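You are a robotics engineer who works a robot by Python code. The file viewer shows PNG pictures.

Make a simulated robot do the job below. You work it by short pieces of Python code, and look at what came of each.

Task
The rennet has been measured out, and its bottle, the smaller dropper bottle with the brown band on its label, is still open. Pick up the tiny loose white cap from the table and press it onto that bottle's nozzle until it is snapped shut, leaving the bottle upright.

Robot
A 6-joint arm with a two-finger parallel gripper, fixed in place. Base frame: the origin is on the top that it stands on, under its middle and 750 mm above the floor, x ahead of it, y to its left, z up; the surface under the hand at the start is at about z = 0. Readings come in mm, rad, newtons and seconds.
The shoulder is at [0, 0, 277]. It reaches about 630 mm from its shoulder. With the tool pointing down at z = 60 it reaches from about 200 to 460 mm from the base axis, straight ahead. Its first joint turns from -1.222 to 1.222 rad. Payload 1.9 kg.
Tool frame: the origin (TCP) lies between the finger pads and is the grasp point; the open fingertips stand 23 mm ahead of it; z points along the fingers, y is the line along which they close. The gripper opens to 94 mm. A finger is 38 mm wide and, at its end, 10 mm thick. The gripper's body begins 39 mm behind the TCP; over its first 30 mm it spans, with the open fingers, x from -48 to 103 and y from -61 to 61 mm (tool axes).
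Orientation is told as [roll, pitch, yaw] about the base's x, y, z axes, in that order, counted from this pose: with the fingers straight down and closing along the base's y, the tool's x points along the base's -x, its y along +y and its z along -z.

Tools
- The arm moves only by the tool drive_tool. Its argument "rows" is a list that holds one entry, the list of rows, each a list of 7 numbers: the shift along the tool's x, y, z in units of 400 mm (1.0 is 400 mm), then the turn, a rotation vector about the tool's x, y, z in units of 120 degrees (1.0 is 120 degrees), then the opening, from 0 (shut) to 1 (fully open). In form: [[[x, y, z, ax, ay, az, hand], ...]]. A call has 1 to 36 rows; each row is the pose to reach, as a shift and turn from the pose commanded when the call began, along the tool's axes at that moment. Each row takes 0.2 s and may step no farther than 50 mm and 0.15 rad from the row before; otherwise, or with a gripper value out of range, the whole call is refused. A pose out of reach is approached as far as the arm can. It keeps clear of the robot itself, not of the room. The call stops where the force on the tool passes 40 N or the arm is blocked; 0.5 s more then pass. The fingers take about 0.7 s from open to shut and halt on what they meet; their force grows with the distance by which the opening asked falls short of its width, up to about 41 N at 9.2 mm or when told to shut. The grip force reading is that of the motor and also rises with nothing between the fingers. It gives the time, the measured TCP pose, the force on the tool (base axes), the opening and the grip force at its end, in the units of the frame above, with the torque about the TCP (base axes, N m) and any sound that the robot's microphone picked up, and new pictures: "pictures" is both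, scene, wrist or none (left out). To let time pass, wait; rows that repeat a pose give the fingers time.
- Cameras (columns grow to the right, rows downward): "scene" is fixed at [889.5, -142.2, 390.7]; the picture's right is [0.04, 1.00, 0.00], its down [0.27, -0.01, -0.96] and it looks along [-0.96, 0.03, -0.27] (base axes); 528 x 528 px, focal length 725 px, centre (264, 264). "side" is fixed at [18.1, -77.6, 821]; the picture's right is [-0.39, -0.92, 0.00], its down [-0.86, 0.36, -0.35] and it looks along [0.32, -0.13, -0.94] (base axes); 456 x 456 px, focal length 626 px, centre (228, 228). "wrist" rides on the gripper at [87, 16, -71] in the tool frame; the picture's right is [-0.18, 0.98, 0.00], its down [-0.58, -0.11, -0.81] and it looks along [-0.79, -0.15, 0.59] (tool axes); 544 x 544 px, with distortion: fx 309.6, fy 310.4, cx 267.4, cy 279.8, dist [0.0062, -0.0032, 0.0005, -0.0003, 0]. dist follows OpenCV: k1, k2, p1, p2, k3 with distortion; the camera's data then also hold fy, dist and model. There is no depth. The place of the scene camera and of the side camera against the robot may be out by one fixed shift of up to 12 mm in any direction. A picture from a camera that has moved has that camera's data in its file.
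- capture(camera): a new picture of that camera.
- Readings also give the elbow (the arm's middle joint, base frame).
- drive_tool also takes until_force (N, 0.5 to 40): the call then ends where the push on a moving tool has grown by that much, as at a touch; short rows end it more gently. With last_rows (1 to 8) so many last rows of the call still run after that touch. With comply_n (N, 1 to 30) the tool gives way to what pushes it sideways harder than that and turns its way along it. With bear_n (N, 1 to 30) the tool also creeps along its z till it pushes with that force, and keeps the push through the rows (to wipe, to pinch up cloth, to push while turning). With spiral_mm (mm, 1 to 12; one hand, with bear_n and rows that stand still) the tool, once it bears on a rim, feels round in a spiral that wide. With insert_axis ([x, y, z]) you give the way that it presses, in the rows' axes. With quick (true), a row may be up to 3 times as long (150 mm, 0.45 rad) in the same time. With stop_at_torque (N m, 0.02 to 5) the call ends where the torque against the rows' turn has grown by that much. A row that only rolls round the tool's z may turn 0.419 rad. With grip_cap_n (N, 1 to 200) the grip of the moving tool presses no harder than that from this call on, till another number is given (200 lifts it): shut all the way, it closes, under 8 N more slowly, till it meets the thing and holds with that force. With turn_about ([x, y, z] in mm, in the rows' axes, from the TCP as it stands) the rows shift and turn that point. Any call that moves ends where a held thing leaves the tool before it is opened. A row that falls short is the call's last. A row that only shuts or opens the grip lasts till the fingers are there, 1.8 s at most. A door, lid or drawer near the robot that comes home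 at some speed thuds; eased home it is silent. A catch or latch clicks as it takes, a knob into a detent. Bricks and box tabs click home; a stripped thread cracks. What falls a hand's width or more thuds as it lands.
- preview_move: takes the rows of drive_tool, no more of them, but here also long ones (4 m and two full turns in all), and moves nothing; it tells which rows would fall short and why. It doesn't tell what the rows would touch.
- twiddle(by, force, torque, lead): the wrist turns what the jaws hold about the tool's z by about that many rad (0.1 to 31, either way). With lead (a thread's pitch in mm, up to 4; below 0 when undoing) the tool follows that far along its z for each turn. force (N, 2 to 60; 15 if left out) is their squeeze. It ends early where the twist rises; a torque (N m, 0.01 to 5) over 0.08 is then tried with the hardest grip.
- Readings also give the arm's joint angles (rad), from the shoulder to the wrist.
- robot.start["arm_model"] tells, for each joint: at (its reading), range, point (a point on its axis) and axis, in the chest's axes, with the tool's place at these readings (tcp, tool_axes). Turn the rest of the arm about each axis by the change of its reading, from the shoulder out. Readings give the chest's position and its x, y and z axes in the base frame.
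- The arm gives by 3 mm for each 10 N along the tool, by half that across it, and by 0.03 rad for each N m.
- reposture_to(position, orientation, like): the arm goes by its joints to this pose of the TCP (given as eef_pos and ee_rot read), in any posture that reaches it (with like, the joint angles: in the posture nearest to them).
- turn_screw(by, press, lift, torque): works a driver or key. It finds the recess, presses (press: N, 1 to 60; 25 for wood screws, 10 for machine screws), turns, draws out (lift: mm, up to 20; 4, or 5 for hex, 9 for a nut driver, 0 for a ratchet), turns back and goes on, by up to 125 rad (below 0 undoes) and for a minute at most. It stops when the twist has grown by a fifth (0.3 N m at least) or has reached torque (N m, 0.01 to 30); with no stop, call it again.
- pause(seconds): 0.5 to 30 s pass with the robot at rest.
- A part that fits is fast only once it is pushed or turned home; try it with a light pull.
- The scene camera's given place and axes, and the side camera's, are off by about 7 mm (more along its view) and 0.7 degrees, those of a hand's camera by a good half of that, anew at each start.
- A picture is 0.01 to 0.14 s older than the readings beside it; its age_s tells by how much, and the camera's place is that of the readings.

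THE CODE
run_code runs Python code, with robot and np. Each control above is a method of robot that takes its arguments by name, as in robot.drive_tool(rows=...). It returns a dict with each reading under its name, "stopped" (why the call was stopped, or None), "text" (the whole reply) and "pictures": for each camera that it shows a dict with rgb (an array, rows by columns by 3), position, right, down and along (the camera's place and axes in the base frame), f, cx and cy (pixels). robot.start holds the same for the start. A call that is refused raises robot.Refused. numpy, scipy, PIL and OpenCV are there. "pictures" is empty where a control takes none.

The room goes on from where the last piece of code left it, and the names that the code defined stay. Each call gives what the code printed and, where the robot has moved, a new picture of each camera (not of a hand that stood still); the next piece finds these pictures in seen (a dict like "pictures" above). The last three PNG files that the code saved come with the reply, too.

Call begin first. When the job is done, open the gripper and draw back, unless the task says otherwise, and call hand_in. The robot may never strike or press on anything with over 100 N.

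Request:
begin()

```text
The code runs in /workdir/runs/start0.
time_s: 0.0
eef_pos: [325.5, 19.1, 354.8]
ee_rot: [0.002, 0.0, -0.001]
force: [-0.3, 0.3, 0.8]
wrist_torque: [0.0, 0.01, 0.0]
width: 93.8
grip_force: 0.1
joint angles: [-0.058, 0.401, 0.0, 1.203, -0.592, 1.862, -0.534]
elbow: [123.9, 10.3, 504.5]
chest position: [-0.5, -0.4, 276.5]
chest axes: [[1.0, -0.0002, 0.0], [0.0002, 1.0, 0.0], [0.0, 0.0, 1.0]]
at 0 s; pictures: scene, wrist, side
```

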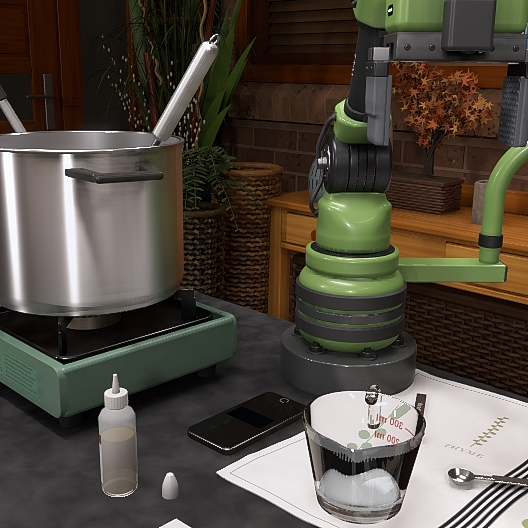

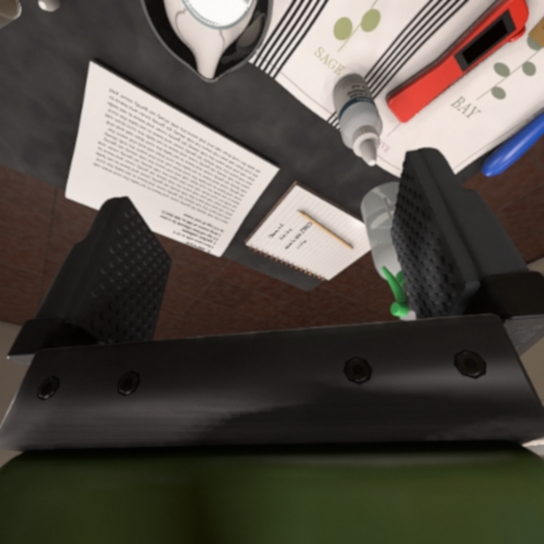

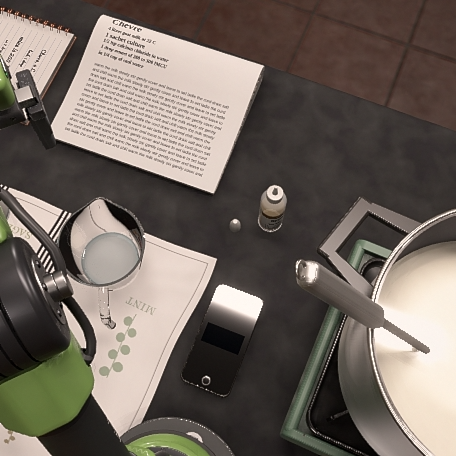

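```python
import numpy as np, cv2
from PIL import Image
print({k:v for k,v in robot.start.items() if k not in('pictures',)})
P=robot.start['pictures']
for k,v in P.items(): print(k,{a:b for a,b in v.items() if a!='rgb'})
def crop(p,box,s,name):
    im=Image.fromarray(p['rgb']).crop(box); im=im.resize((im.width*s,im.height*s),Image.BICUBIC); im.save(name)
crop(P['scene'],(80,360,200,510),6,'a.png')
crop(P['side'],(215,170,305,250),9,'b.png')
```

```text
{'stopped': None, 'text': 'time_s: 0.0\neef_pos: [325.5, 19.1, 354.8]\nee_rot: [0.002, 0.0, -0.001]\nforce: [-0.3, 0.3, 0.8]\nwrist_torque: [0.0, 0.01, 0.0]\nwidth: 93.8\ngrip_force: 0.1\njoint angles: [-0.058, 0.401, 0.0, 1.203, -0.592, 1.862, -0.534]\nelbow: [123.9, 10.3, 504.5]\nchest position: [-0.5, -0.4, 276.5]\nchest axes: [[1.0, -0.0002, 0.0], [0.0002, 1.0, 0.0], [0.0, 0.0, 1.0]]', 'time_s': 0.0, 'eef_pos': [325.5, 19.1, 354.8], 'ee_rot': [0.002, 0.0, -0.001], 'force': [-0.3, 0.3, 0.8], 'wrist_torque': [0.0, 0.01, 0.0], 'width': 93.8, 'grip_force': 0.1, 'joint angles': [-0.058, 0.401, 0.0, 1.203, -0.592, 1.862, -0.534], 'elbow': [123.9, 10.3, 504.5], 'chest position': [-0.5, -0.4, 276.5], 'chest axes': [[1.0, -0.0002, 0.0], [0.0002, 1.0, 0.0], [0.0, 0.0, 1.0]], 'arm_model': {'at': [-0.05672, 0.40177, 0.0, 1.20306, -0.59114, 1.86244, -0.5339], 'range': [[-1.18682, 1.18682], [-1.46608, 2.05949], [0.0, 0.0], [0.03491, 2.56563], [-2.86234, 2.86234], [-2.86234, 2.86234], [-3.00197, 3.00197]], 'point': [[0.0, 0.0, -107.0], [0.0, 0.0, 0.0], [30.2, 1.7, 71.1], [123.0, 7.0, 227.6], [188.4, 10.7, 249.7], [325.7, 18.5, 245.0], [325.8, 18.6, 185.0]], 'axis': [[0.0, 0.0, -1.0], [-0.0568, 0.9984, 0.0], [0.0, 0.0, 0.0], [-0.0568, 0.9984, 0.0], [0.9978, 0.0567, -0.034], [0.4419, 0.7453, -0.4993], [0.0005, 0.0009, -1.0]], 'slides':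 [False, False, False, False, False, False, False], 'tcp': [325.8, 18.7, 78.0], 'tool_axes': [[-1.0, 0.0013, -0.0005], [0.0013, 1.0, 0.0009], [0.0005, 0.0009, -1.0]]}}
scene {'position': array([ 889.5, -142.2,  390.7]), 'right': array([0.0356, 0.9994, 0.    ]), 'down': array([ 0.2656, -0.0095, -0.964 ]), 'along': array([-0.9634,  0.0344, -0.2658]), 'f': 725.3, 'cx': 264.0, 'cy': 264.0, 'age_s': 0.049}
wrist {'position': array([238.6,  34.9, 426.4]), 'right': array([ 1.853e-01,  9.827e-01, -1.000e-04]), 'down': array([ 0.5804, -0.1093,  0.807 ]), 'along': array([ 0.7931, -0.1496, -0.5906]), 'f': 309.6, 'cx': 267.4, 'cy': 279.8, 'fy': 310.4, 'dist': array([ 0.0062, -0.0032,  0.0005, -0.0003,  0.    ]), 'model': 'radial', 'age_s': 0.021}
side {'position': array([ 18.1, -77.6, 821. ]), 'right': array([-0.3859, -0.9226,  0.    ]), 'down': array([-0.865 ,  0.3618, -0.3477]), 'along': array([ 0.3208, -0.1342, -0.9376]), 'f': 626.4, 'cx': 228.0, 'cy': 228.0, 'age_s': 0.088}
at 0 s; pictures: a.png, b.png
```

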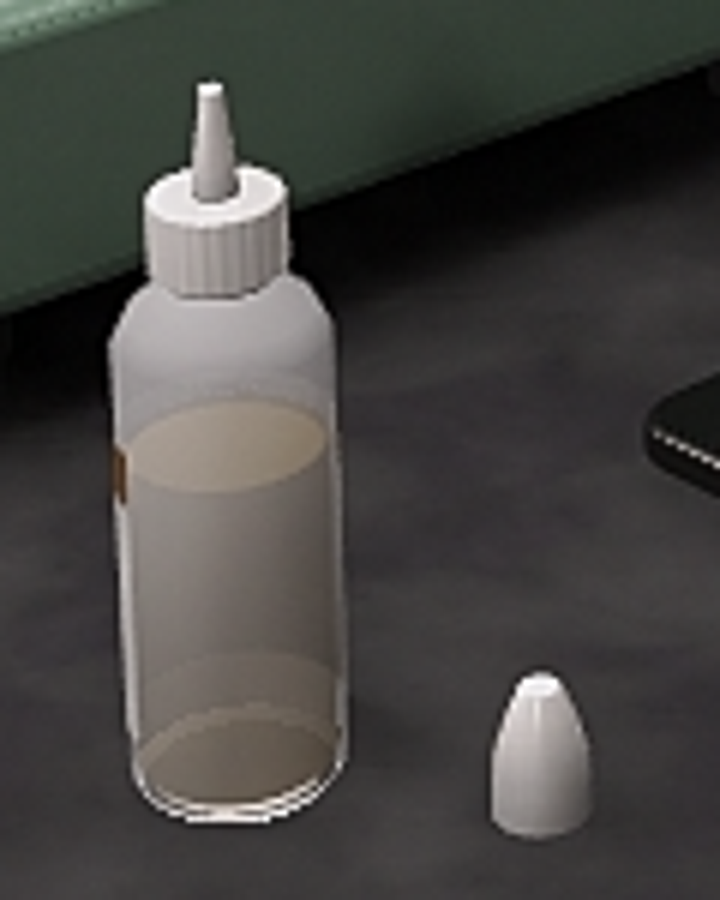

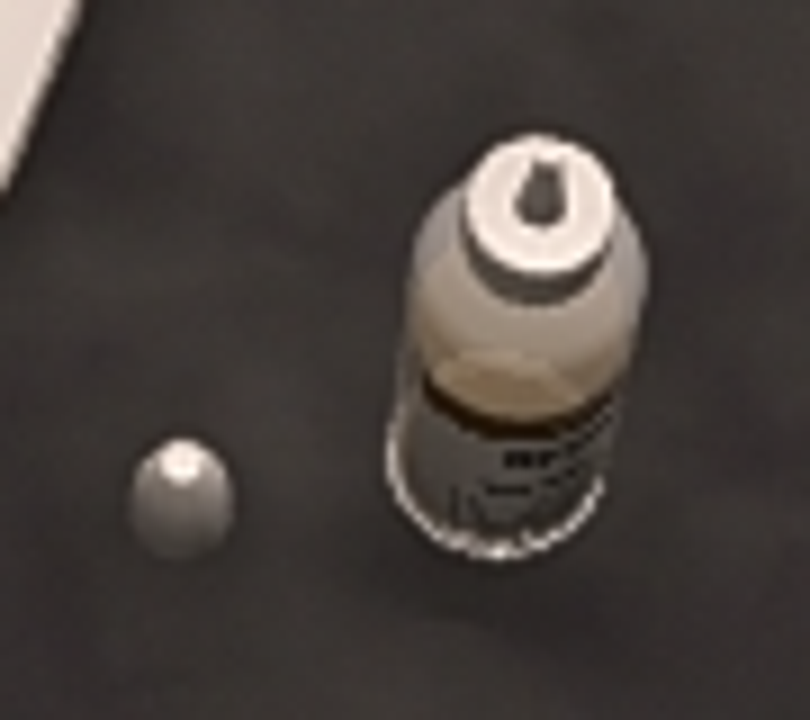

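```python
from scipy.spatial.transform import Rotation as Rot
def ray(p,u,v):
    if 'dist' in p:
        K=np.array([[p['f'],0,p['cx']],[0,p['fy'],p['cy']],[0,0,1]])
        x,y=cv2.undistortPoints(np.array([[[u,v]]],float),K,np.array(p['dist']))[0,0]
    else:
        x=(u-p['cx'])/p['f'];y=(v-p['cy'])/p['f']
    d=np.array(p['along'])+x*np.array(p['right'])+y*np.array(p['down'])
    return np.array(p['position'],float),d/np.linalg.norm(d)
def onz(p,u,v,z=0):
    o,d=ray(p,u,v);return o+d*(z-o[2])/d[2]
def tri(rs):
    A=np.zeros((3,3));b=np.zeros(3)
    for o,d in rs:
        M=np.eye(3)-np.outer(d,d);A+=M;b+=M@o
    x=np.linalg.solve(A,b)
    return x,[np.linalg.norm(np.cross(x-o,d)) for o,d in rs]
def proj(p,X):
    X=np.array(X,float)-p['position']
    c=np.array([X@p['right'],X@p['down'],X@p['along']])
    if 'dist' in p:
        K=np.array([[p['f'],0,p['cx']],[0,p['fy'],p['cy']],[0,0,1]])
        return cv2.projectPoints(c[None],np.zeros(3),np.zeros(3),K,np.array(p['dist']))[0][0,0]
    return np.array([p['cx']+p['f']*c[0]/c[2],p['cy']+p['f']*c[1]/c[2]])
S,D=P['scene'],P['side']
print('captop',tri([ray(S,170.2,474.2),ray(D,235,221.1)]))
print('noz',tri([ray(S,115,374.9),ray(D,275.5,187)]))
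print('collartop',tri([ray(S,116.1,392.7),ray(D,275.1,192.5)]))
print('capbot',onz(S,170.2,495.3),onz(D,235.2,226))
print('botbot',onz(S,120,486.7),onz(D,270.1,220.3))
print('pot handle',tri([ray(S,214,40),ray(D,305,270)]))
print('cup', onz(D,110,258,20), onz(S,360,495,0))
```

```text
captop (array([ 295.44173939, -205.59363781,   26.96257939]), [np.float64(1.698378984631913), np.float64(1.6983789846319386)])
noz (array([ 284.46485665, -253.0864713 ,  121.61422816]), [np.float64(1.2680940793569866), np.float64(1.2680940793569835)])
collartop (array([ 284.35392549, -253.45872531,  104.25074958]), [np.float64(0.862542986276504), np.float64(0.8625429862765104)])
capbot [ 287.4528814  -208.91210182    0.        ] [ 297.87088679 -205.5597122     0.        ]
botbot [ 271.29978972 -258.29645753    0.        ] [ 286.8302638  -254.10601217    0.        ]
pot handle (array([ 108.77177467, -168.73493311,  415.21167939]), [np.float64(3.1046806707332695), np.float64(3.1046806707332997)])
cup [313.6260073  -29.81698399  20.        ] [293.31293723 -30.57813754   0.        ]
at 0 s; pictures: none, as the robot has not moved
```

```python
crop(S,(0,0,528,528),2,'a.png')
crop(D,(0,0,456,456),2,'b.png')
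crop(P['wrist'],(0,0,544,544),2,'c.png')
```

```text
at 0 s; pictures: a.png, b.png, c.png
```

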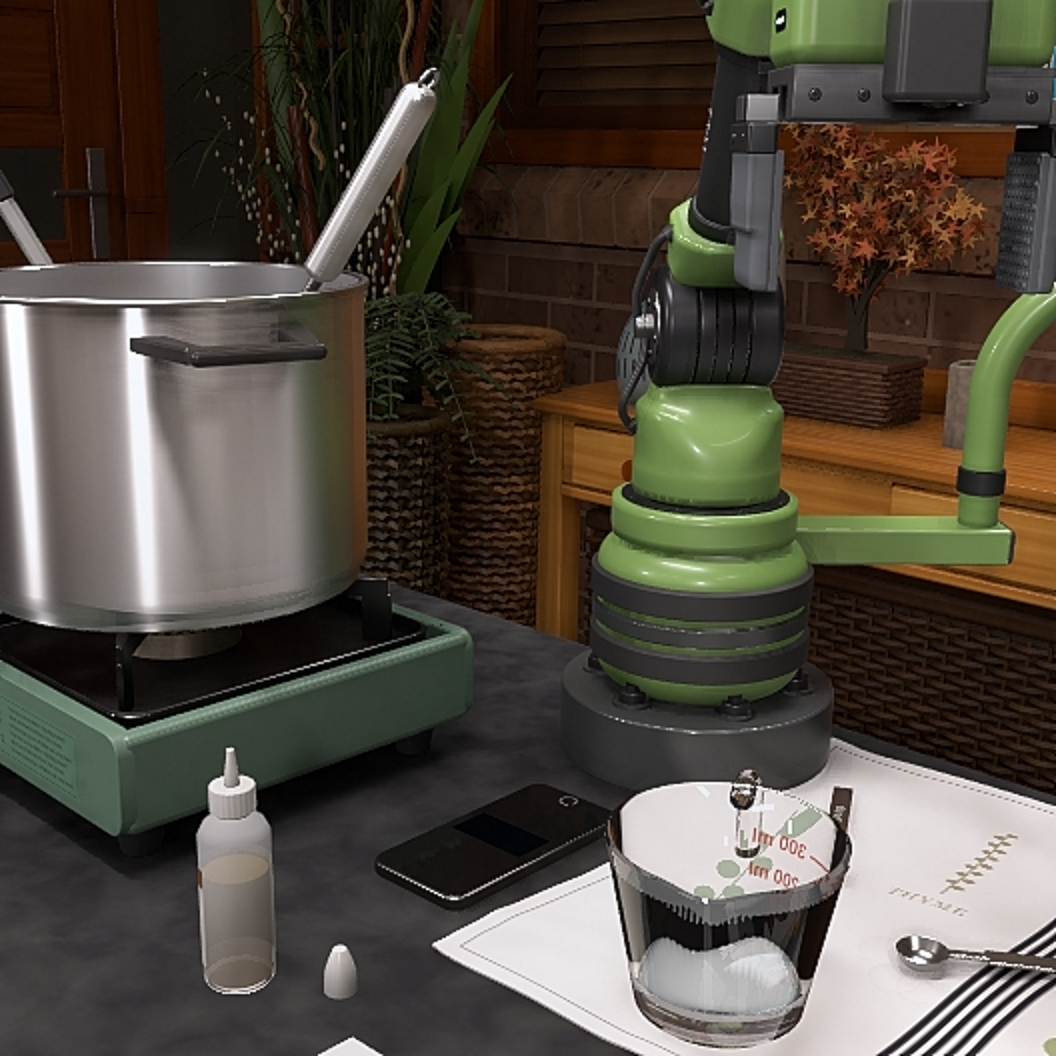

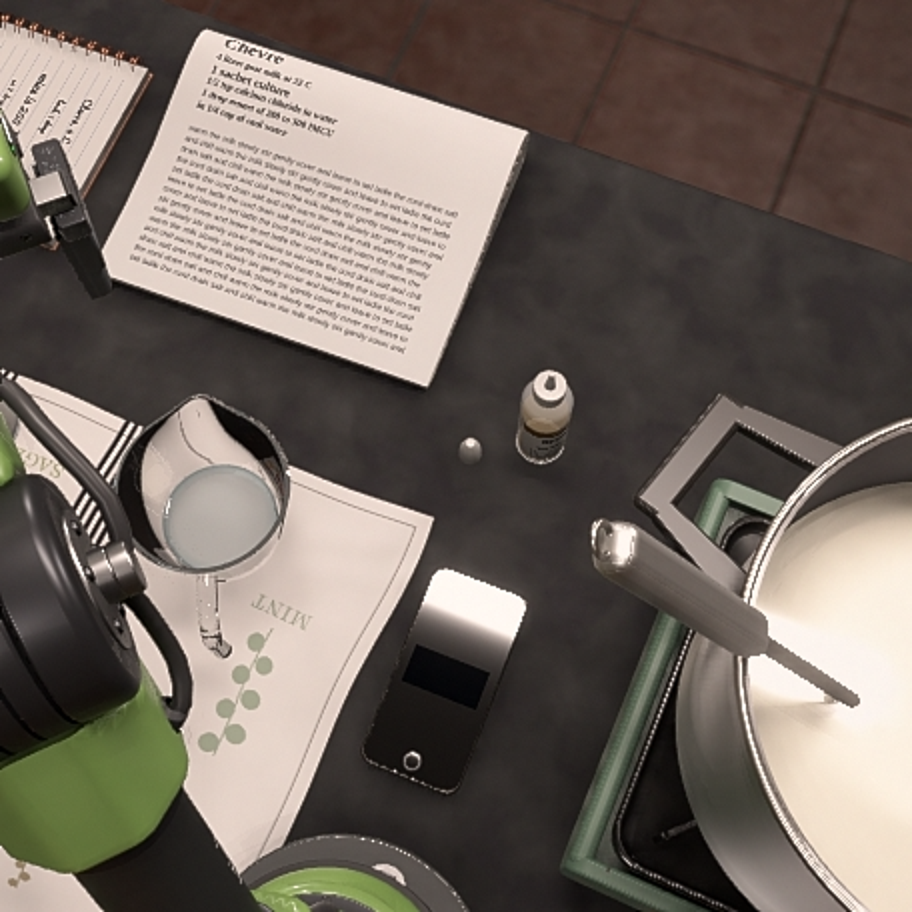

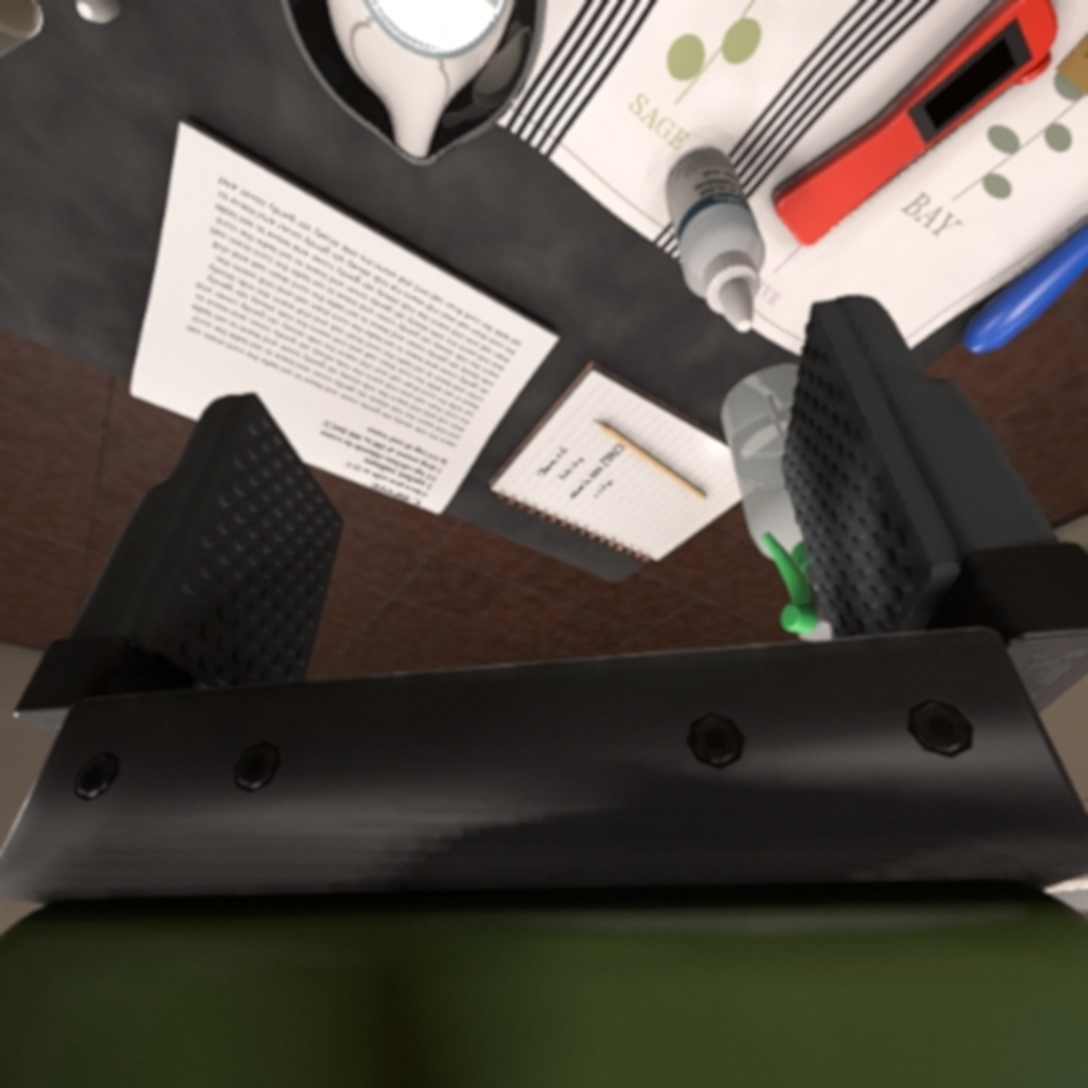

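```python
for n,a,b in [('h1',(97.5,177),(361,200)),('h2',(161,175),(320,250)),('sp_end',(215,35),(298,263)),('sp_top',(210,46),(308,273)),('sp_base',(159,140),(381,320)),('phonec',(222,447),(262,300)),('cloth',(217,472),(216.5,258.5)),('book',(176.5,519),(214.5,193))]:
    print(n,tri([ray(S,*a),ray(D,*b)]))
for uv in [(456,210),(400,240),(377,290),(371,330),(385,390),(420,456)]:
    print(onz(D,*uv,295).round())
AM=robot.start['arm_model']; CH=np.array([-0.5,-0.4,276.5])
def fk(q):
    R=np.eye(3);t=np.zeros(3);fr=[]
    for i in range(7):
        a=np.array(AM['axis'][i]);p=np.array(AM['point'][i])
        if np.linalg.norm(a)>0:
            Ri=Rot.from_rotvec(a/np.linalg.norm(a)*(q[i]-AM['at'][i])).as_matrix()
            t=R@(p-Ri@p)+t;R=R@Ri
        fr.append((R.copy(),t+CH))
    return R@np.array(AM['tcp'])+t+CH,R@np.array(AM['tool_axes']).T,fr
from scipy.optimize import least_squares
R0=np.diag([-1.,1,-1])
def Rof(rpy): return Rot.from_euler('xyz',rpy).as_matrix()@R0
def ik(p,R,q0=None):
    q0=np.array(AM['at'] if q0 is None else q0,float)
    def f(q):
        pp,RR,_=fk(q);return np.r_[pp-p,200*Rot.from_matrix(RR@R.T).as_rotvec(),0.01*(q-q0)]
    s=least_squares(f,q0);return s.x,np.abs(s.fun[:6]).max()
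def pts(q):
    _,_,fr=fk(q);return [fr[i][0]@np.array(AM['point'][i])+fr[i][1] for i in (1,3,4,5,6)]
for p in [(295,-206,28),(295,-206,160),(284,-253,130),(284,-253,160)]:
  for yaw in [0,-0.7,0.8,1.57]:
    q,e=ik(np.array(p),Rof([0,0,yaw]));print(p,yaw,q.round(2),round(e,2),np.round(pts(q)[1:4]).tolist())
```

```text
h1 (array([ 179.63510662, -279.23953445,  284.41914906]), [np.float64(0.1281960422806328), np.float64(0.12819604228068798)])
h2 (array([ 150.5306953 , -222.00946239,  282.16516491]), [np.float64(1.3408972171188682), np.float64(1.3408972171187754)])
sp_end (array([ 114.08383303, -166.48827734,  419.67218742]), [np.float64(2.094108789044283), np.float64(2.0941087890442436)])
sp_top (array([ 107.49128969, -172.0903875 ,  409.11972341]), [np.float64(2.172168991571464), np.float64(2.172168991571442)])
sp_base (array([  69.23835417, -232.92815407,  309.87143281]), [np.float64(2.951440170776212), np.float64(2.9514401707761895)])
phonec (array([ 187.62322302, -180.03327558,   -4.072245  ]), [np.float64(17.831482463464102), np.float64(17.83148246346413)])
cloth (array([ 261.57928007, -164.03436749,    7.7563397 ]), [np.float64(1.5299586026398093), np.float64(1.5299586026398702)])
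book (array([ 348.84095624, -196.51666246,   16.60113864]), [np.float64(1.0438671874620786), np.float64(1.0438671874620746)])
[ 134. -350.  295.]
[ 129. -290.  295.]
[  96. -250.  295.]
[  67. -229.  295.]
[  18. -217.  295.]
[ -37. -219.  295.]
(295, -206, 28) 0 [ 0.61  1.14  0.    1.52 -0.14  0.56 -0.75] 0.0 [[200.0, -140.0, 363.0], [242.0, -169.0, 317.0], [295.0, -206.0, 195.0]]
(295, -206, 28) -0.7 [ 0.61  1.14 -0.    1.52 -0.14  0.56 -0.05] 0.0 [[200.0, -140.0, 363.0], [242.0, -169.0, 317.0], [295.0, -206.0, 195.0]]
(295, -206, 28) 0.8 [ 0.61  1.14  0.    1.52 -0.14  0.56 -1.55] 0.0 [[200.0, -140.0, 363.0], [242.0, -169.0, 317.0], [295.0, -206.0, 195.0]]
(295, -206, 28) 1.57 [ 0.61  1.14 -0.    1.52 -0.14  0.56 -2.32] 0.0 [[200.0, -140.0, 363.0], [242.0, -169.0, 317.0], [295.0, -206.0, 195.0]]
(295, -206, 160) 0 [ 0.61  0.76  0.    1.56 -0.26  0.96 -0.86] 0.0 [[160.0, -112.0, 447.0], [212.0, -148.0, 421.0], [295.0, -206.0, 327.0]]
(295, -206, 160) -0.7 [ 0.61  0.76  0.    1.56 -0.26  0.96 -0.16] 0.0 [[160.0, -112.0, 447.0], [212.0, -148.0, 421.0], [295.0, -206.0, 327.0]]
(295, -206, 160) 0.8 [ 0.61  0.76 -0.    1.56 -0.26  0.96 -1.66] 0.0 [[160.0, -112.0, 447.0], [212.0, -148.0, 421.0], [295.0, -206.0, 327.0]]
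(295, -206, 160) 1.57 [ 0.61  0.76 -0.    1.56 -0.26  0.96 -2.43] 0.0 [[160.0, -112.0, 447.0], [212.0, -148.0, 421.0], [295.0, -206.0, 327.0]]
(284, -253, 130) 0 [ 0.73  0.9  -0.    1.43 -0.25  0.95 -0.98] 0.0 [[161.0, -144.0, 418.0], [209.0, -187.0, 391.0], [284.0, -253.0, 297.0]]
(284, -253, 130) -0.7 [ 0.73  0.9   0.    1.43 -0.25  0.95 -0.28] 0.0 [[161.0, -144.0, 418.0], [209.0, -187.0, 391.0], [284.0, -253.0, 297.0]]
(284, -253, 130) 0.8 [ 0.73  0.9  -0.    1.43 -0.25  0.95 -1.78] 0.0 [[161.0, -144.0, 418.0], [209.0, -187.0, 391.0], [284.0, -253.0, 297.0]]
(284, -253, 130) 1.57 [ 0.73  0.9   0.    1.43 -0.25  0.95 -2.55] 0.0 [[161.0, -144.0, 418.0], [209.0, -187.0, 391.0], [284.0, -253.0, 297.0]]
(284, -253, 160) 0 [ 0.73  0.83  0.    1.41 -0.28  1.06 -1.01] 0.0 [[154.0, -137.0, 433.0], [203.0, -181.0, 412.0], [284.0, -253.0, 327.0]]
(284, -253, 160) -0.7 [ 0.73  0.83  0.    1.41 -0.28  1.06 -0.31] 0.0 [[154.0, -137.0, 433.0], [203.0, -181.0, 412.0], [284.0, -253.0, 327.0]]
(284, -253, 160) 0.8 [ 0.73  0.83  0.    1.41 -0.28  1.06 -1.81] 0.0 [[154.0, -137.0, 433.0], [203.0, -181.0, 412.0], [284.0, -253.0, 327.0]]
(284, -253, 160) 1.57 [ 0.73  0.83  0.    1.41 -0.28  1.06 -2.58] 0.0 [[154.0, -137.0, 433.0], [203.0, -181.0, 412.0], [284.0, -253.0, 327.0]]
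at 0 s; pictures: none, as the robot has not moved
```

```python
for uv,z in [((67,285),504),((95,345),480),((95,345),450),((60,262),510)]: print(onz(D,*uv,z).round())
class St: pass
st=St(); st.p=np.array(robot.start['eef_pos']); st.R=Rof(robot.start['ee_rot']); st.h=1.0; st.last=robot.start
def mkrows(p,R,h,step=25,astep=0.08,hold=1,n=None):
    dp=st.R.T@(np.array(p,float)-st.p); rv=Rot.from_matrix(st.R.T@R).as_rotvec()
    if n is None: n=int(max(1,np.ceil(np.linalg.norm(dp)/step),np.ceil(np.linalg.norm(rv)/astep)))
    rows=[list(np.r_[dp*k/n/400,rv*k/n/np.radians(120),h]) for k in range(1,n+1)]
    rows+= [rows[-1]]*hold
    return [[[float(x) for x in r] for r in rows]]
def show(r):
    print({k:r.get(k) for k in('stopped','eef_pos','ee_rot','force','wrist_torque','width','grip_force','joint angles','elbow')})
    for l in r['text'].split('\n'):
        if 'sound' in l.lower() or 'click' in l.lower(): print(l)
def go(p=None,R=None,h=None,step=25,astep=0.08,hold=2,n=None,quiet=False,**kw):
    p=st.p if p is None else np.array(p,float); R=st.R if R is None else R; h=st.h if h is None else h
    r=robot.drive_tool(rows=mkrows(p,R,h,step,astep,hold,n),**kw)
    st.h=h; st.last=r
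    if r['stopped']: st.p=np.array(r['eef_pos']); st.R=Rof(r['ee_rot']); print(r['text'])
    else: st.p=p.copy(); st.R=R.copy()
    if not quiet: show(r)
    return r
views=[]
def snap(tag=None,cams=('wrist','scene','side')):
    v={'tag':tag,'p':np.array(st.last['eef_pos']),'R':Rof(st.last['ee_rot'])}
    for c in cams: v[c]=robot.capture(camera=c)['pictures'][c]
    views.append(v); return v
RT=Rof([0,np.radians(25),np.radians(48)])
for p in [(300,-100,250),(295,-206,30),(295,-206,160),(284,-253,130),(284,-253,160)]:
    q,e=ik(np.array(p),RT);print(p,q.round(2),round(e,2),np.round(pts(q)[1:4]).tolist())
print(robot.preview_move(rows=mkrows((300,-110,250),RT,1))['text'])
r=go((300,-110,250),RT)
v=snap('v0')
```

```text
[130. -33. 504.]
[100. -34. 480.]
[107. -30. 450.]
[141. -34. 510.]
(300, -100, 250) [ 0.13  0.58 -0.    1.49 -0.84  1.6  -1.31] 0.0 [[160.0, -22.0, 478.0], [228.0, -31.0, 468.0], [347.0, -48.0, 401.0]]
(295, -206, 30) [ 0.42  1.22 -0.    1.38 -0.85  0.91 -1.01] 0.0 [[228.0, -103.0, 342.0], [278.0, -125.0, 299.0], [342.0, -154.0, 181.0]]
(295, -206, 160) [ 0.42  0.85 -0.    1.46 -0.82  1.21 -1.3 ] 0.0 [[190.0, -86.0, 429.0], [249.0, -112.0, 404.0], [342.0, -154.0, 311.0]]
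(284, -253, 130) [ 0.54  0.96  0.    1.38 -0.84  1.13 -1.34] 0.0 [[192.0, -117.0, 404.0], [246.0, -149.0, 377.0], [331.0, -201.0, 281.0]]
(284, -253, 160) [ 0.54  0.89  0.    1.37 -0.84  1.22 -1.42] 0.0 [[184.0, -112.0, 420.0], [240.0, -145.0, 398.0], [331.0, -201.0, 311.0]]
every row is in reach
{'stopped': None, 'eef_pos': [302.2, -110.4, 248.8], 'ee_rot': [0.0, 0.44, 0.838], 'force': [0.5, -1.2, -0.4], 'wrist_torque': [-0.03, 0.01, 0.0], 'width': 93.8, 'grip_force': 0.0, 'joint angles': [0.164, 0.599, 0.0, 1.471, -0.852, 1.595, -1.339], 'elbow': [162.9, -25.3, 475.0]}
at 3 s; pictures: scene, wrist, side
```

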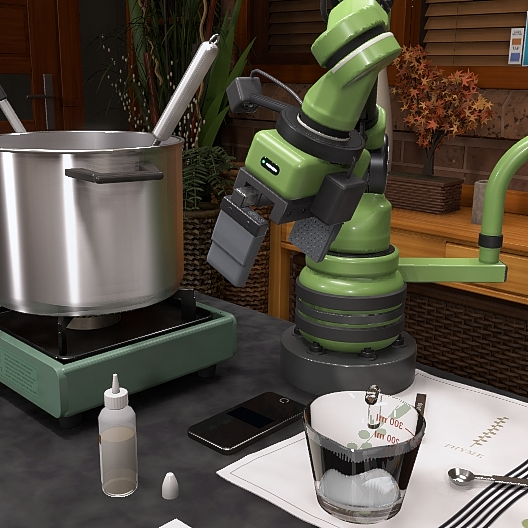

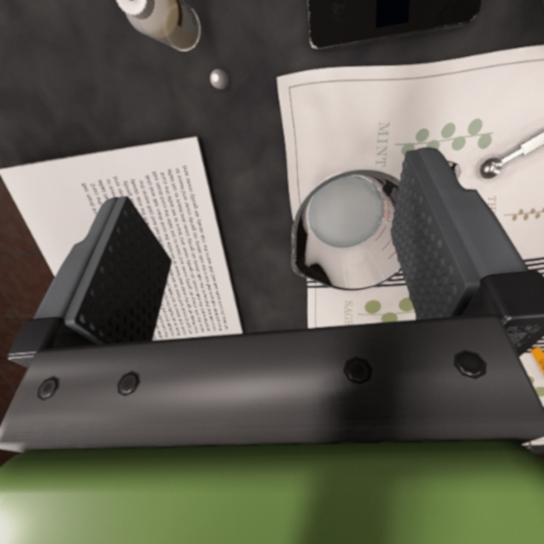

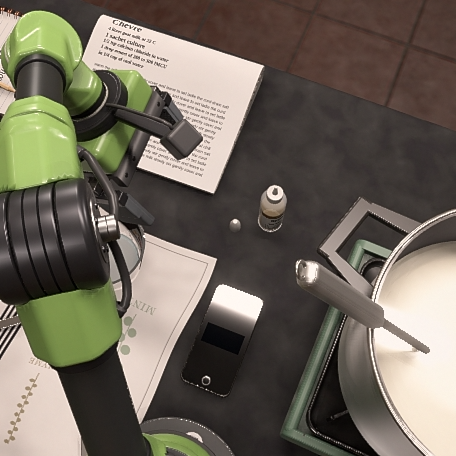

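```python
from PIL import ImageDraw
def overlay(v,cam,box,s,name,segs=(),world=False,col=(255,0,0)):
    p=v[cam]; im=Image.fromarray(p['rgb']).crop(box); im=im.resize((im.width*s,im.height*s),Image.BICUBIC); d=ImageDraw.Draw(im)
    for sg in segs:
        q=[(proj(p,np.array(x) if world else v['p']+v['R']@np.array(x,float))+0.5-np.array(box[:2]))*s for x in sg]
        if len(q)==1: d.ellipse([q[0][0]-3,q[0][1]-3,q[0][0]+3,q[0][1]+3],outline=col)
        else: d.line([tuple(x) for x in q],fill=col)
    im.save(name)
def fing(w): 
    return [[(19,s*w/2,-23),(19,s*w/2,23),(-19,s*w/2,23),(-19,s*w/2,-23)] for s in(1,-1)]
segs=fing(93.8)+[[(87,16,-71)],[(0,0,0)]]
overlay(v,'scene',(190,50,390,300),4,'a.png',segs)
overlay(v,'side',(40,50,230,240),5,'b.png',segs)
overlay(v,'wrist',(0,0,544,400),2,'c.png',segs[:2])
```

```text
at 3 s; pictures: a.png, b.png, c.png
```

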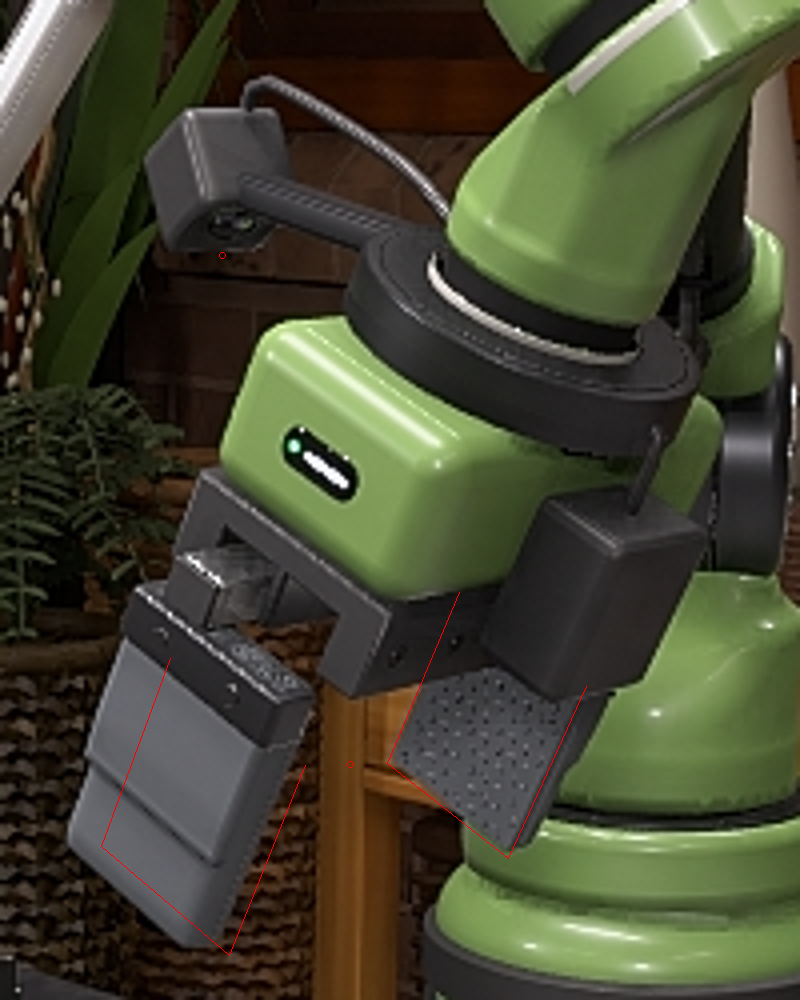

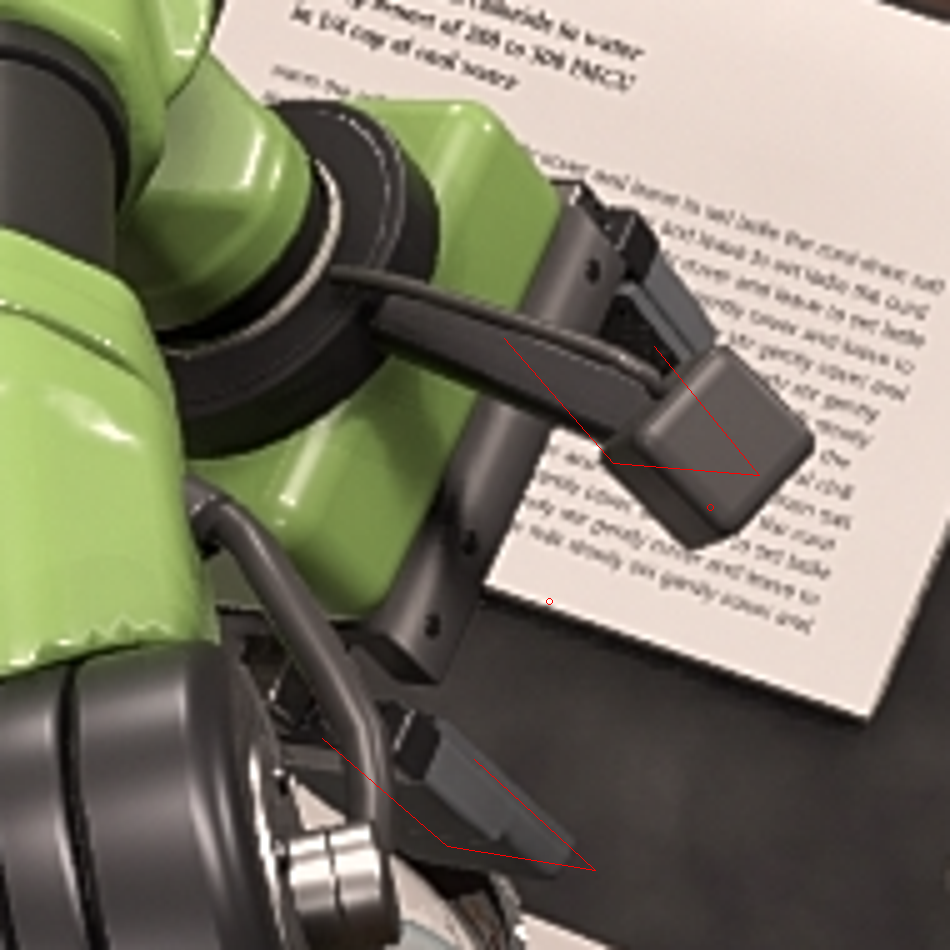

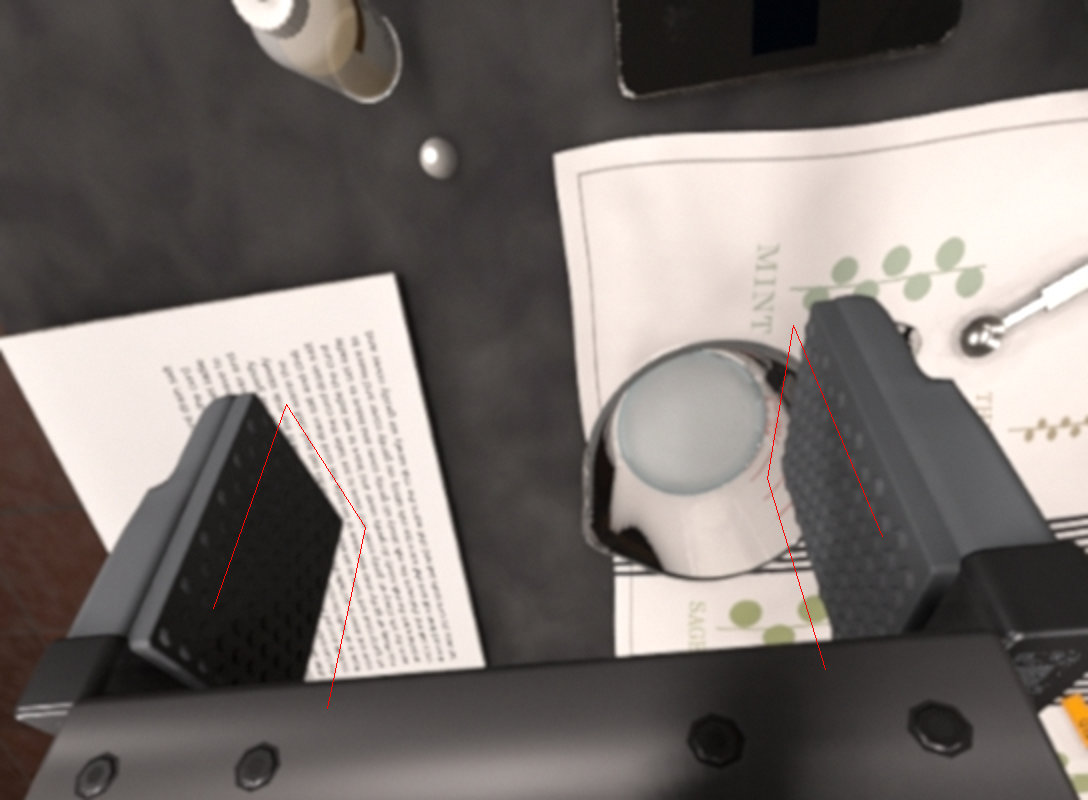

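```python
def RR(p,y,r=0): return Rof(np.radians([r,p,y]))
SP=[np.array([114,-166,420.]),np.array([69,-233,310.])]
def segd(a,b,c,d):
    s=np.linspace(0,1,25)[:,None]
    A=a+(b-a)*s;B=c+(d-c)*s
    return np.linalg.norm(A[:,None]-B[None],axis=2).min()
def check(p,R):
    q,e=ik(np.array(p,float),R,st.last['joint angles']); Q=pts(q)
    cam=np.array(p)+R@np.array([95,16,-80])
    return dict(q=q.round(2),e=round(e,1),arm=round(min(segd(Q[i],Q[i+1],*SP) for i in range(4))),cam=round(segd(cam,cam,*SP)),camh=round(segd(cam,cam,np.array([180,-279,284.]),np.array([150,-222,282.]))))
plan=[((310,-170,200),RR(30,50)),((300,-215,180),RR(30,50)),((290,-200,180),RR(30,25)),((320,-200,180),RR(30,85))]
for p,R in plan: print(check(p,R))
for i,(p,R) in enumerate(plan[:2]):
    go(p,R); snap('v%d'%(i+1))
```

```text
{'q': array([ 0.28,  0.79,  0.  ,  1.4 , -0.93,  1.46, -1.34]), 'e': np.float64(0.0), 'arm': 128, 'cam': 184, 'camh': 125}
{'q': array([ 0.4 ,  0.85,  0.  ,  1.38, -0.93,  1.35, -1.37]), 'e': np.float64(0.0), 'arm': 109, 'cam': 185, 'camh': 92}
{'q': array([ 0.42,  0.91,  0.  ,  1.24, -0.89,  1.64, -1.19]), 'e': np.float64(0.0), 'arm': 108, 'cam': 168, 'camh': 94}
{'q': array([ 0.34,  0.73,  0.  ,  1.64, -1.  ,  0.91, -1.51]), 'e': np.float64(0.0), 'arm': 118, 'cam': 223, 'camh': 127}
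{'stopped': None, 'eef_pos': [311.4, -171.7, 198.9], 'ee_rot': [-0.002, 0.519, 0.866], 'force': [-0.2, 0.4, 0.8], 'wrist_torque': [0.01, 0.0, -0.01], 'width': 93.8, 'grip_force': 0.0, 'joint angles': [0.288, 0.789, 0.0, 1.398, -0.923, 1.45, -1.333], 'elbow': [190.2, -57.8, 440.9]}
{'stopped': None, 'eef_pos': [299.9, -216.1, 178.7], 'ee_rot': [-0.004, 0.518, 0.868], 'force': [0.7, 0.1, 0.4], 'wrist_torque': [0.02, 0.0, 0.03], 'width': 93.8, 'grip_force': 0.0, 'joint angles': [0.407, 0.853, 0.0, 1.375, -0.93, 1.344, -1.36], 'elbow': [193.0, -82.8, 426.5]}
at 5 s; pictures: scene, wrist, side
```

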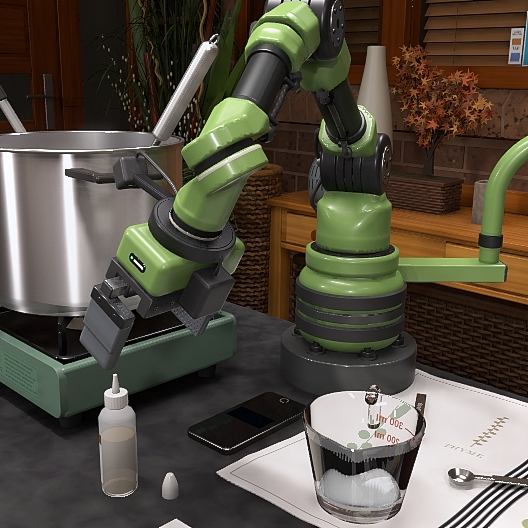

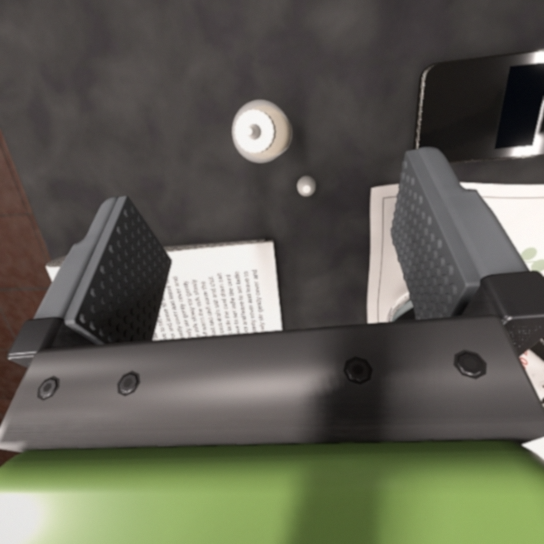

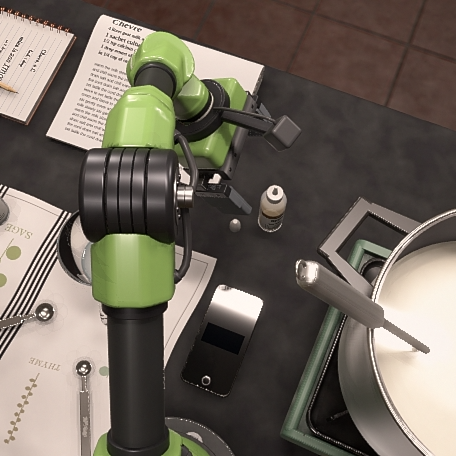

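```python
plan=[((285,-215,180),RR(30,20)),((310,-230,180),RR(30,90)),((310,-160,190),RR(5,50)),((270,-170,185),RR(0,0)),((270,-170,185),RR(0,-45)),((295,-160,185),RR(0,-90)),((290,-170,185),RR(10,-20))]
for p,R in plan: print(check(p,R))
```

```text
{'q': array([ 0.47,  0.94, -0.  ,  1.17, -0.9 ,  1.7 , -1.21]), 'e': np.float64(0.0), 'arm': 101, 'cam': 163, 'camh': 84}
{'q': array([ 0.44,  0.71,  0.  ,  1.67, -1.01,  0.79, -1.6 ]), 'e': np.float64(0.0), 'arm': 102, 'cam': 224, 'camh': 115}
{'q': array([ 0.43,  0.67, -0.  ,  1.57, -0.4 ,  1.08, -1.53]), 'e': np.float64(0.0), 'arm': 105, 'cam': 172, 'camh': 83}
{'q': array([ 0.56,  0.57,  0.  ,  1.79, -0.24,  0.9 , -0.8 ]), 'e': np.float64(0.0), 'arm': 91, 'cam': 135, 'camh': 74}
{'q': array([ 0.56,  0.57,  0.  ,  1.79, -0.24,  0.9 , -0.01]), 'e': np.float64(0.0), 'arm': 91, 'cam': 191, 'camh': 146}
{'q': array([ 0.5 ,  0.63, -0.  ,  1.69, -0.26,  0.96,  0.82]), 'e': np.float64(0.0), 'arm': 100, 'cam': 270, 'camh': 226}
{'q': array([ 0.51,  0.73,  0.  ,  1.5 , -0.39,  1.29, -0.51]), 'e': np.float64(0.0), 'arm': 90, 'cam': 170, 'camh': 118}
at 5 s; pictures: none, as the robot has not moved
```

```python
plan=[((285,-210,180),RR(30,20)),((310,-230,180),RR(30,90)),((310,-160,190),RR(5,50)),((290,-160,185),RR(5,0)),((280,-160,185),RR(0,-45)),((295,-160,185),RR(0,-90))]
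for i,(p,R) in enumerate(plan):
    r=go(p,R,quiet=True); print(r['stopped'],r['eef_pos'],r['ee_rot'],r['force']); 
    if r['stopped']: break
    snap('v%d'%(i+3))
def mosaic(ims,n,name):
    h,w=ims[0].shape[:2]; m=np.zeros((h*((len(ims)+n-1)//n),w*n,3),np.uint8)
    for i,a in enumerate(ims): m[i//n*h:i//n*h+h,i%n*w:i%n*w+w]=a
    Image.fromarray(m).save(name)
mosaic([v['wrist']['rgb'][:360] for v in views],3,'a.png')
```

```text
None [284.7, -211.6, 180.2] [-0.002, 0.522, 0.345] [0.3, -0.3, -0.1]
None [308.8, -230.3, 180.8] [0.004, 0.523, 1.572] [0.2, 0.2, 0.5]
None [311.0, -160.4, 190.5] [0.001, 0.092, 0.872] [-0.9, -0.1, -0.3]
None [290.9, -161.3, 184.2] [-0.003, 0.088, 0.001] [0.5, 0.3, 0.2]
None [279.6, -159.7, 184.3] [0.001, -0.001, -0.788] [0.8, 0.2, -0.2]
None [294.6, -161.8, 185.7] [-0.002, -0.002, -1.567] [0.3, -0.1, 0.3]
at 21 s; pictures: scene, wrist, side, a.png
```

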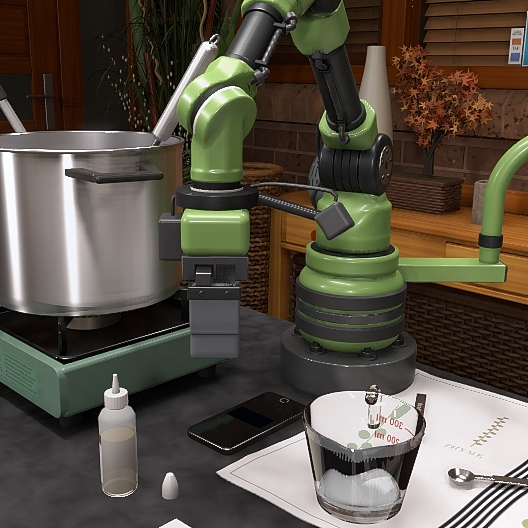

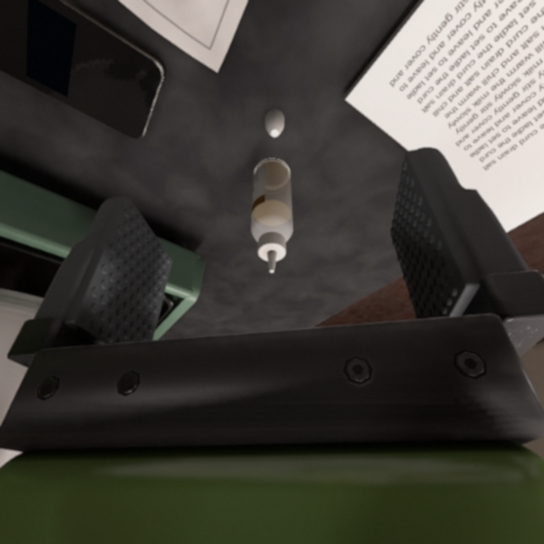

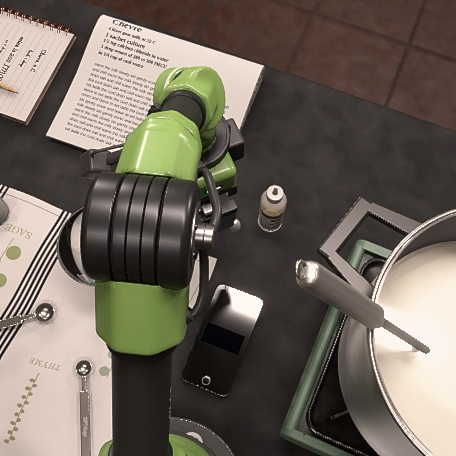

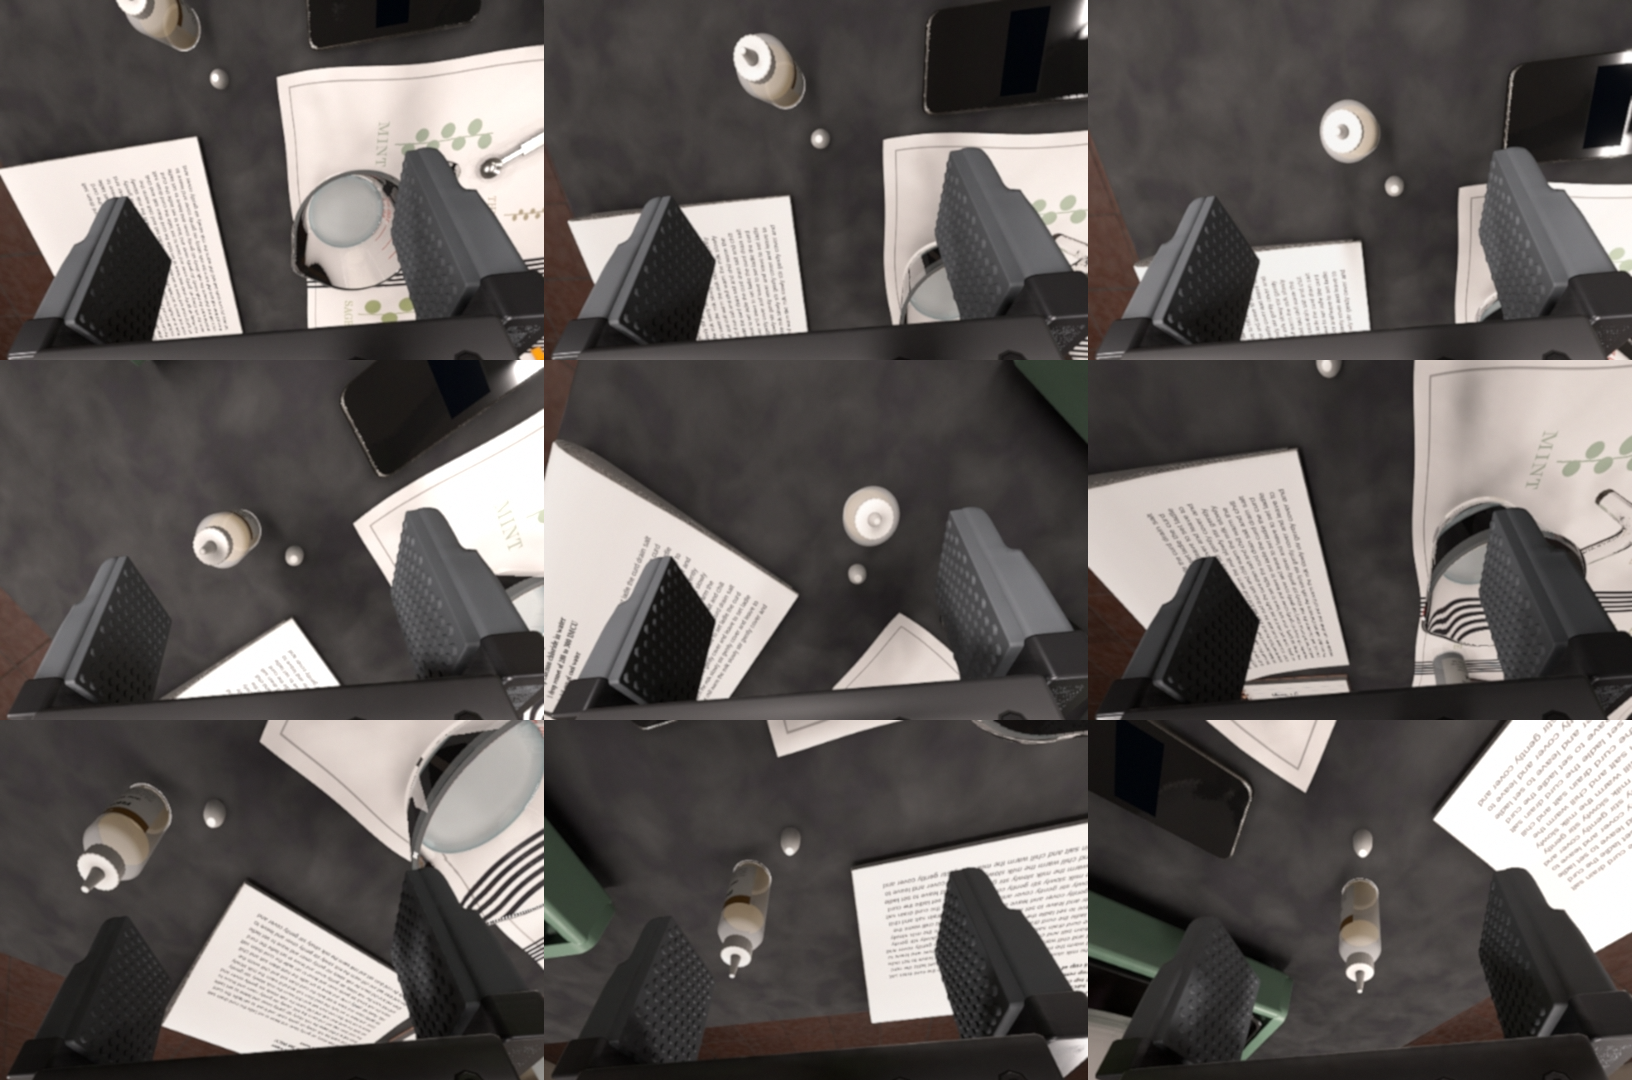

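```python
obs={0:dict(cap=(216,78),book=(197,137),cloth=(277,77)),
1:dict(cap=(274,138),book=(246,196),cloth=(339,140),noz=(202,52)),
2:dict(cap=(305,186),book=(273,241),cloth=(370,188),noz=(252,131)),
3:dict(cap=(293,197),book=(292,258),cloth=(354,164),noz=(204,189)),
4:dict(cap=(313,213),book=(254,235),cloth=(355,253),noz=(332,160)),
5:dict(book=(209,89)),
6:dict(cap=(212,101),book=(245,163),cloth=(260,22),noz=(85,170)),
7:dict(cap=(245,131),book=(308,149),cloth=(234,36),noz=(188,255)),
8:dict(cap=(275,134),book=(346,99),cloth=(218,72),noz=(272,271))}
def tile(rgb,uv,r=10,s=10,mark=True,gam=1):
    M=np.array([[1/s,0,uv[0]-r],[0,1/s,uv[1]-r]])
    a=cv2.warpAffine(rgb,M,(2*r*s,2*r*s),flags=cv2.INTER_CUBIC|cv2.WARP_INVERSE_MAP)
    if gam!=1: a=(255*(a/255.)**gam).astype(np.uint8)
    if mark: cv2.drawMarker(a,(r*s,r*s),(255,0,0),cv2.MARKER_CROSS,14,1)
    return a
def tiles(name):
    ims=[]
    for k in ['cap','noz','book','cloth']:
        for i in [0,1,2,3,4,6,7,8]:
            ims.append(tile(views[i]['wrist']['rgb'],obs[i][k]) if k in obs[i] else np.zeros((200,200,3),np.uint8))
    mosaic(ims,8,name)
tiles('a.png')
```

```text
at 21 s; pictures: a.png
```

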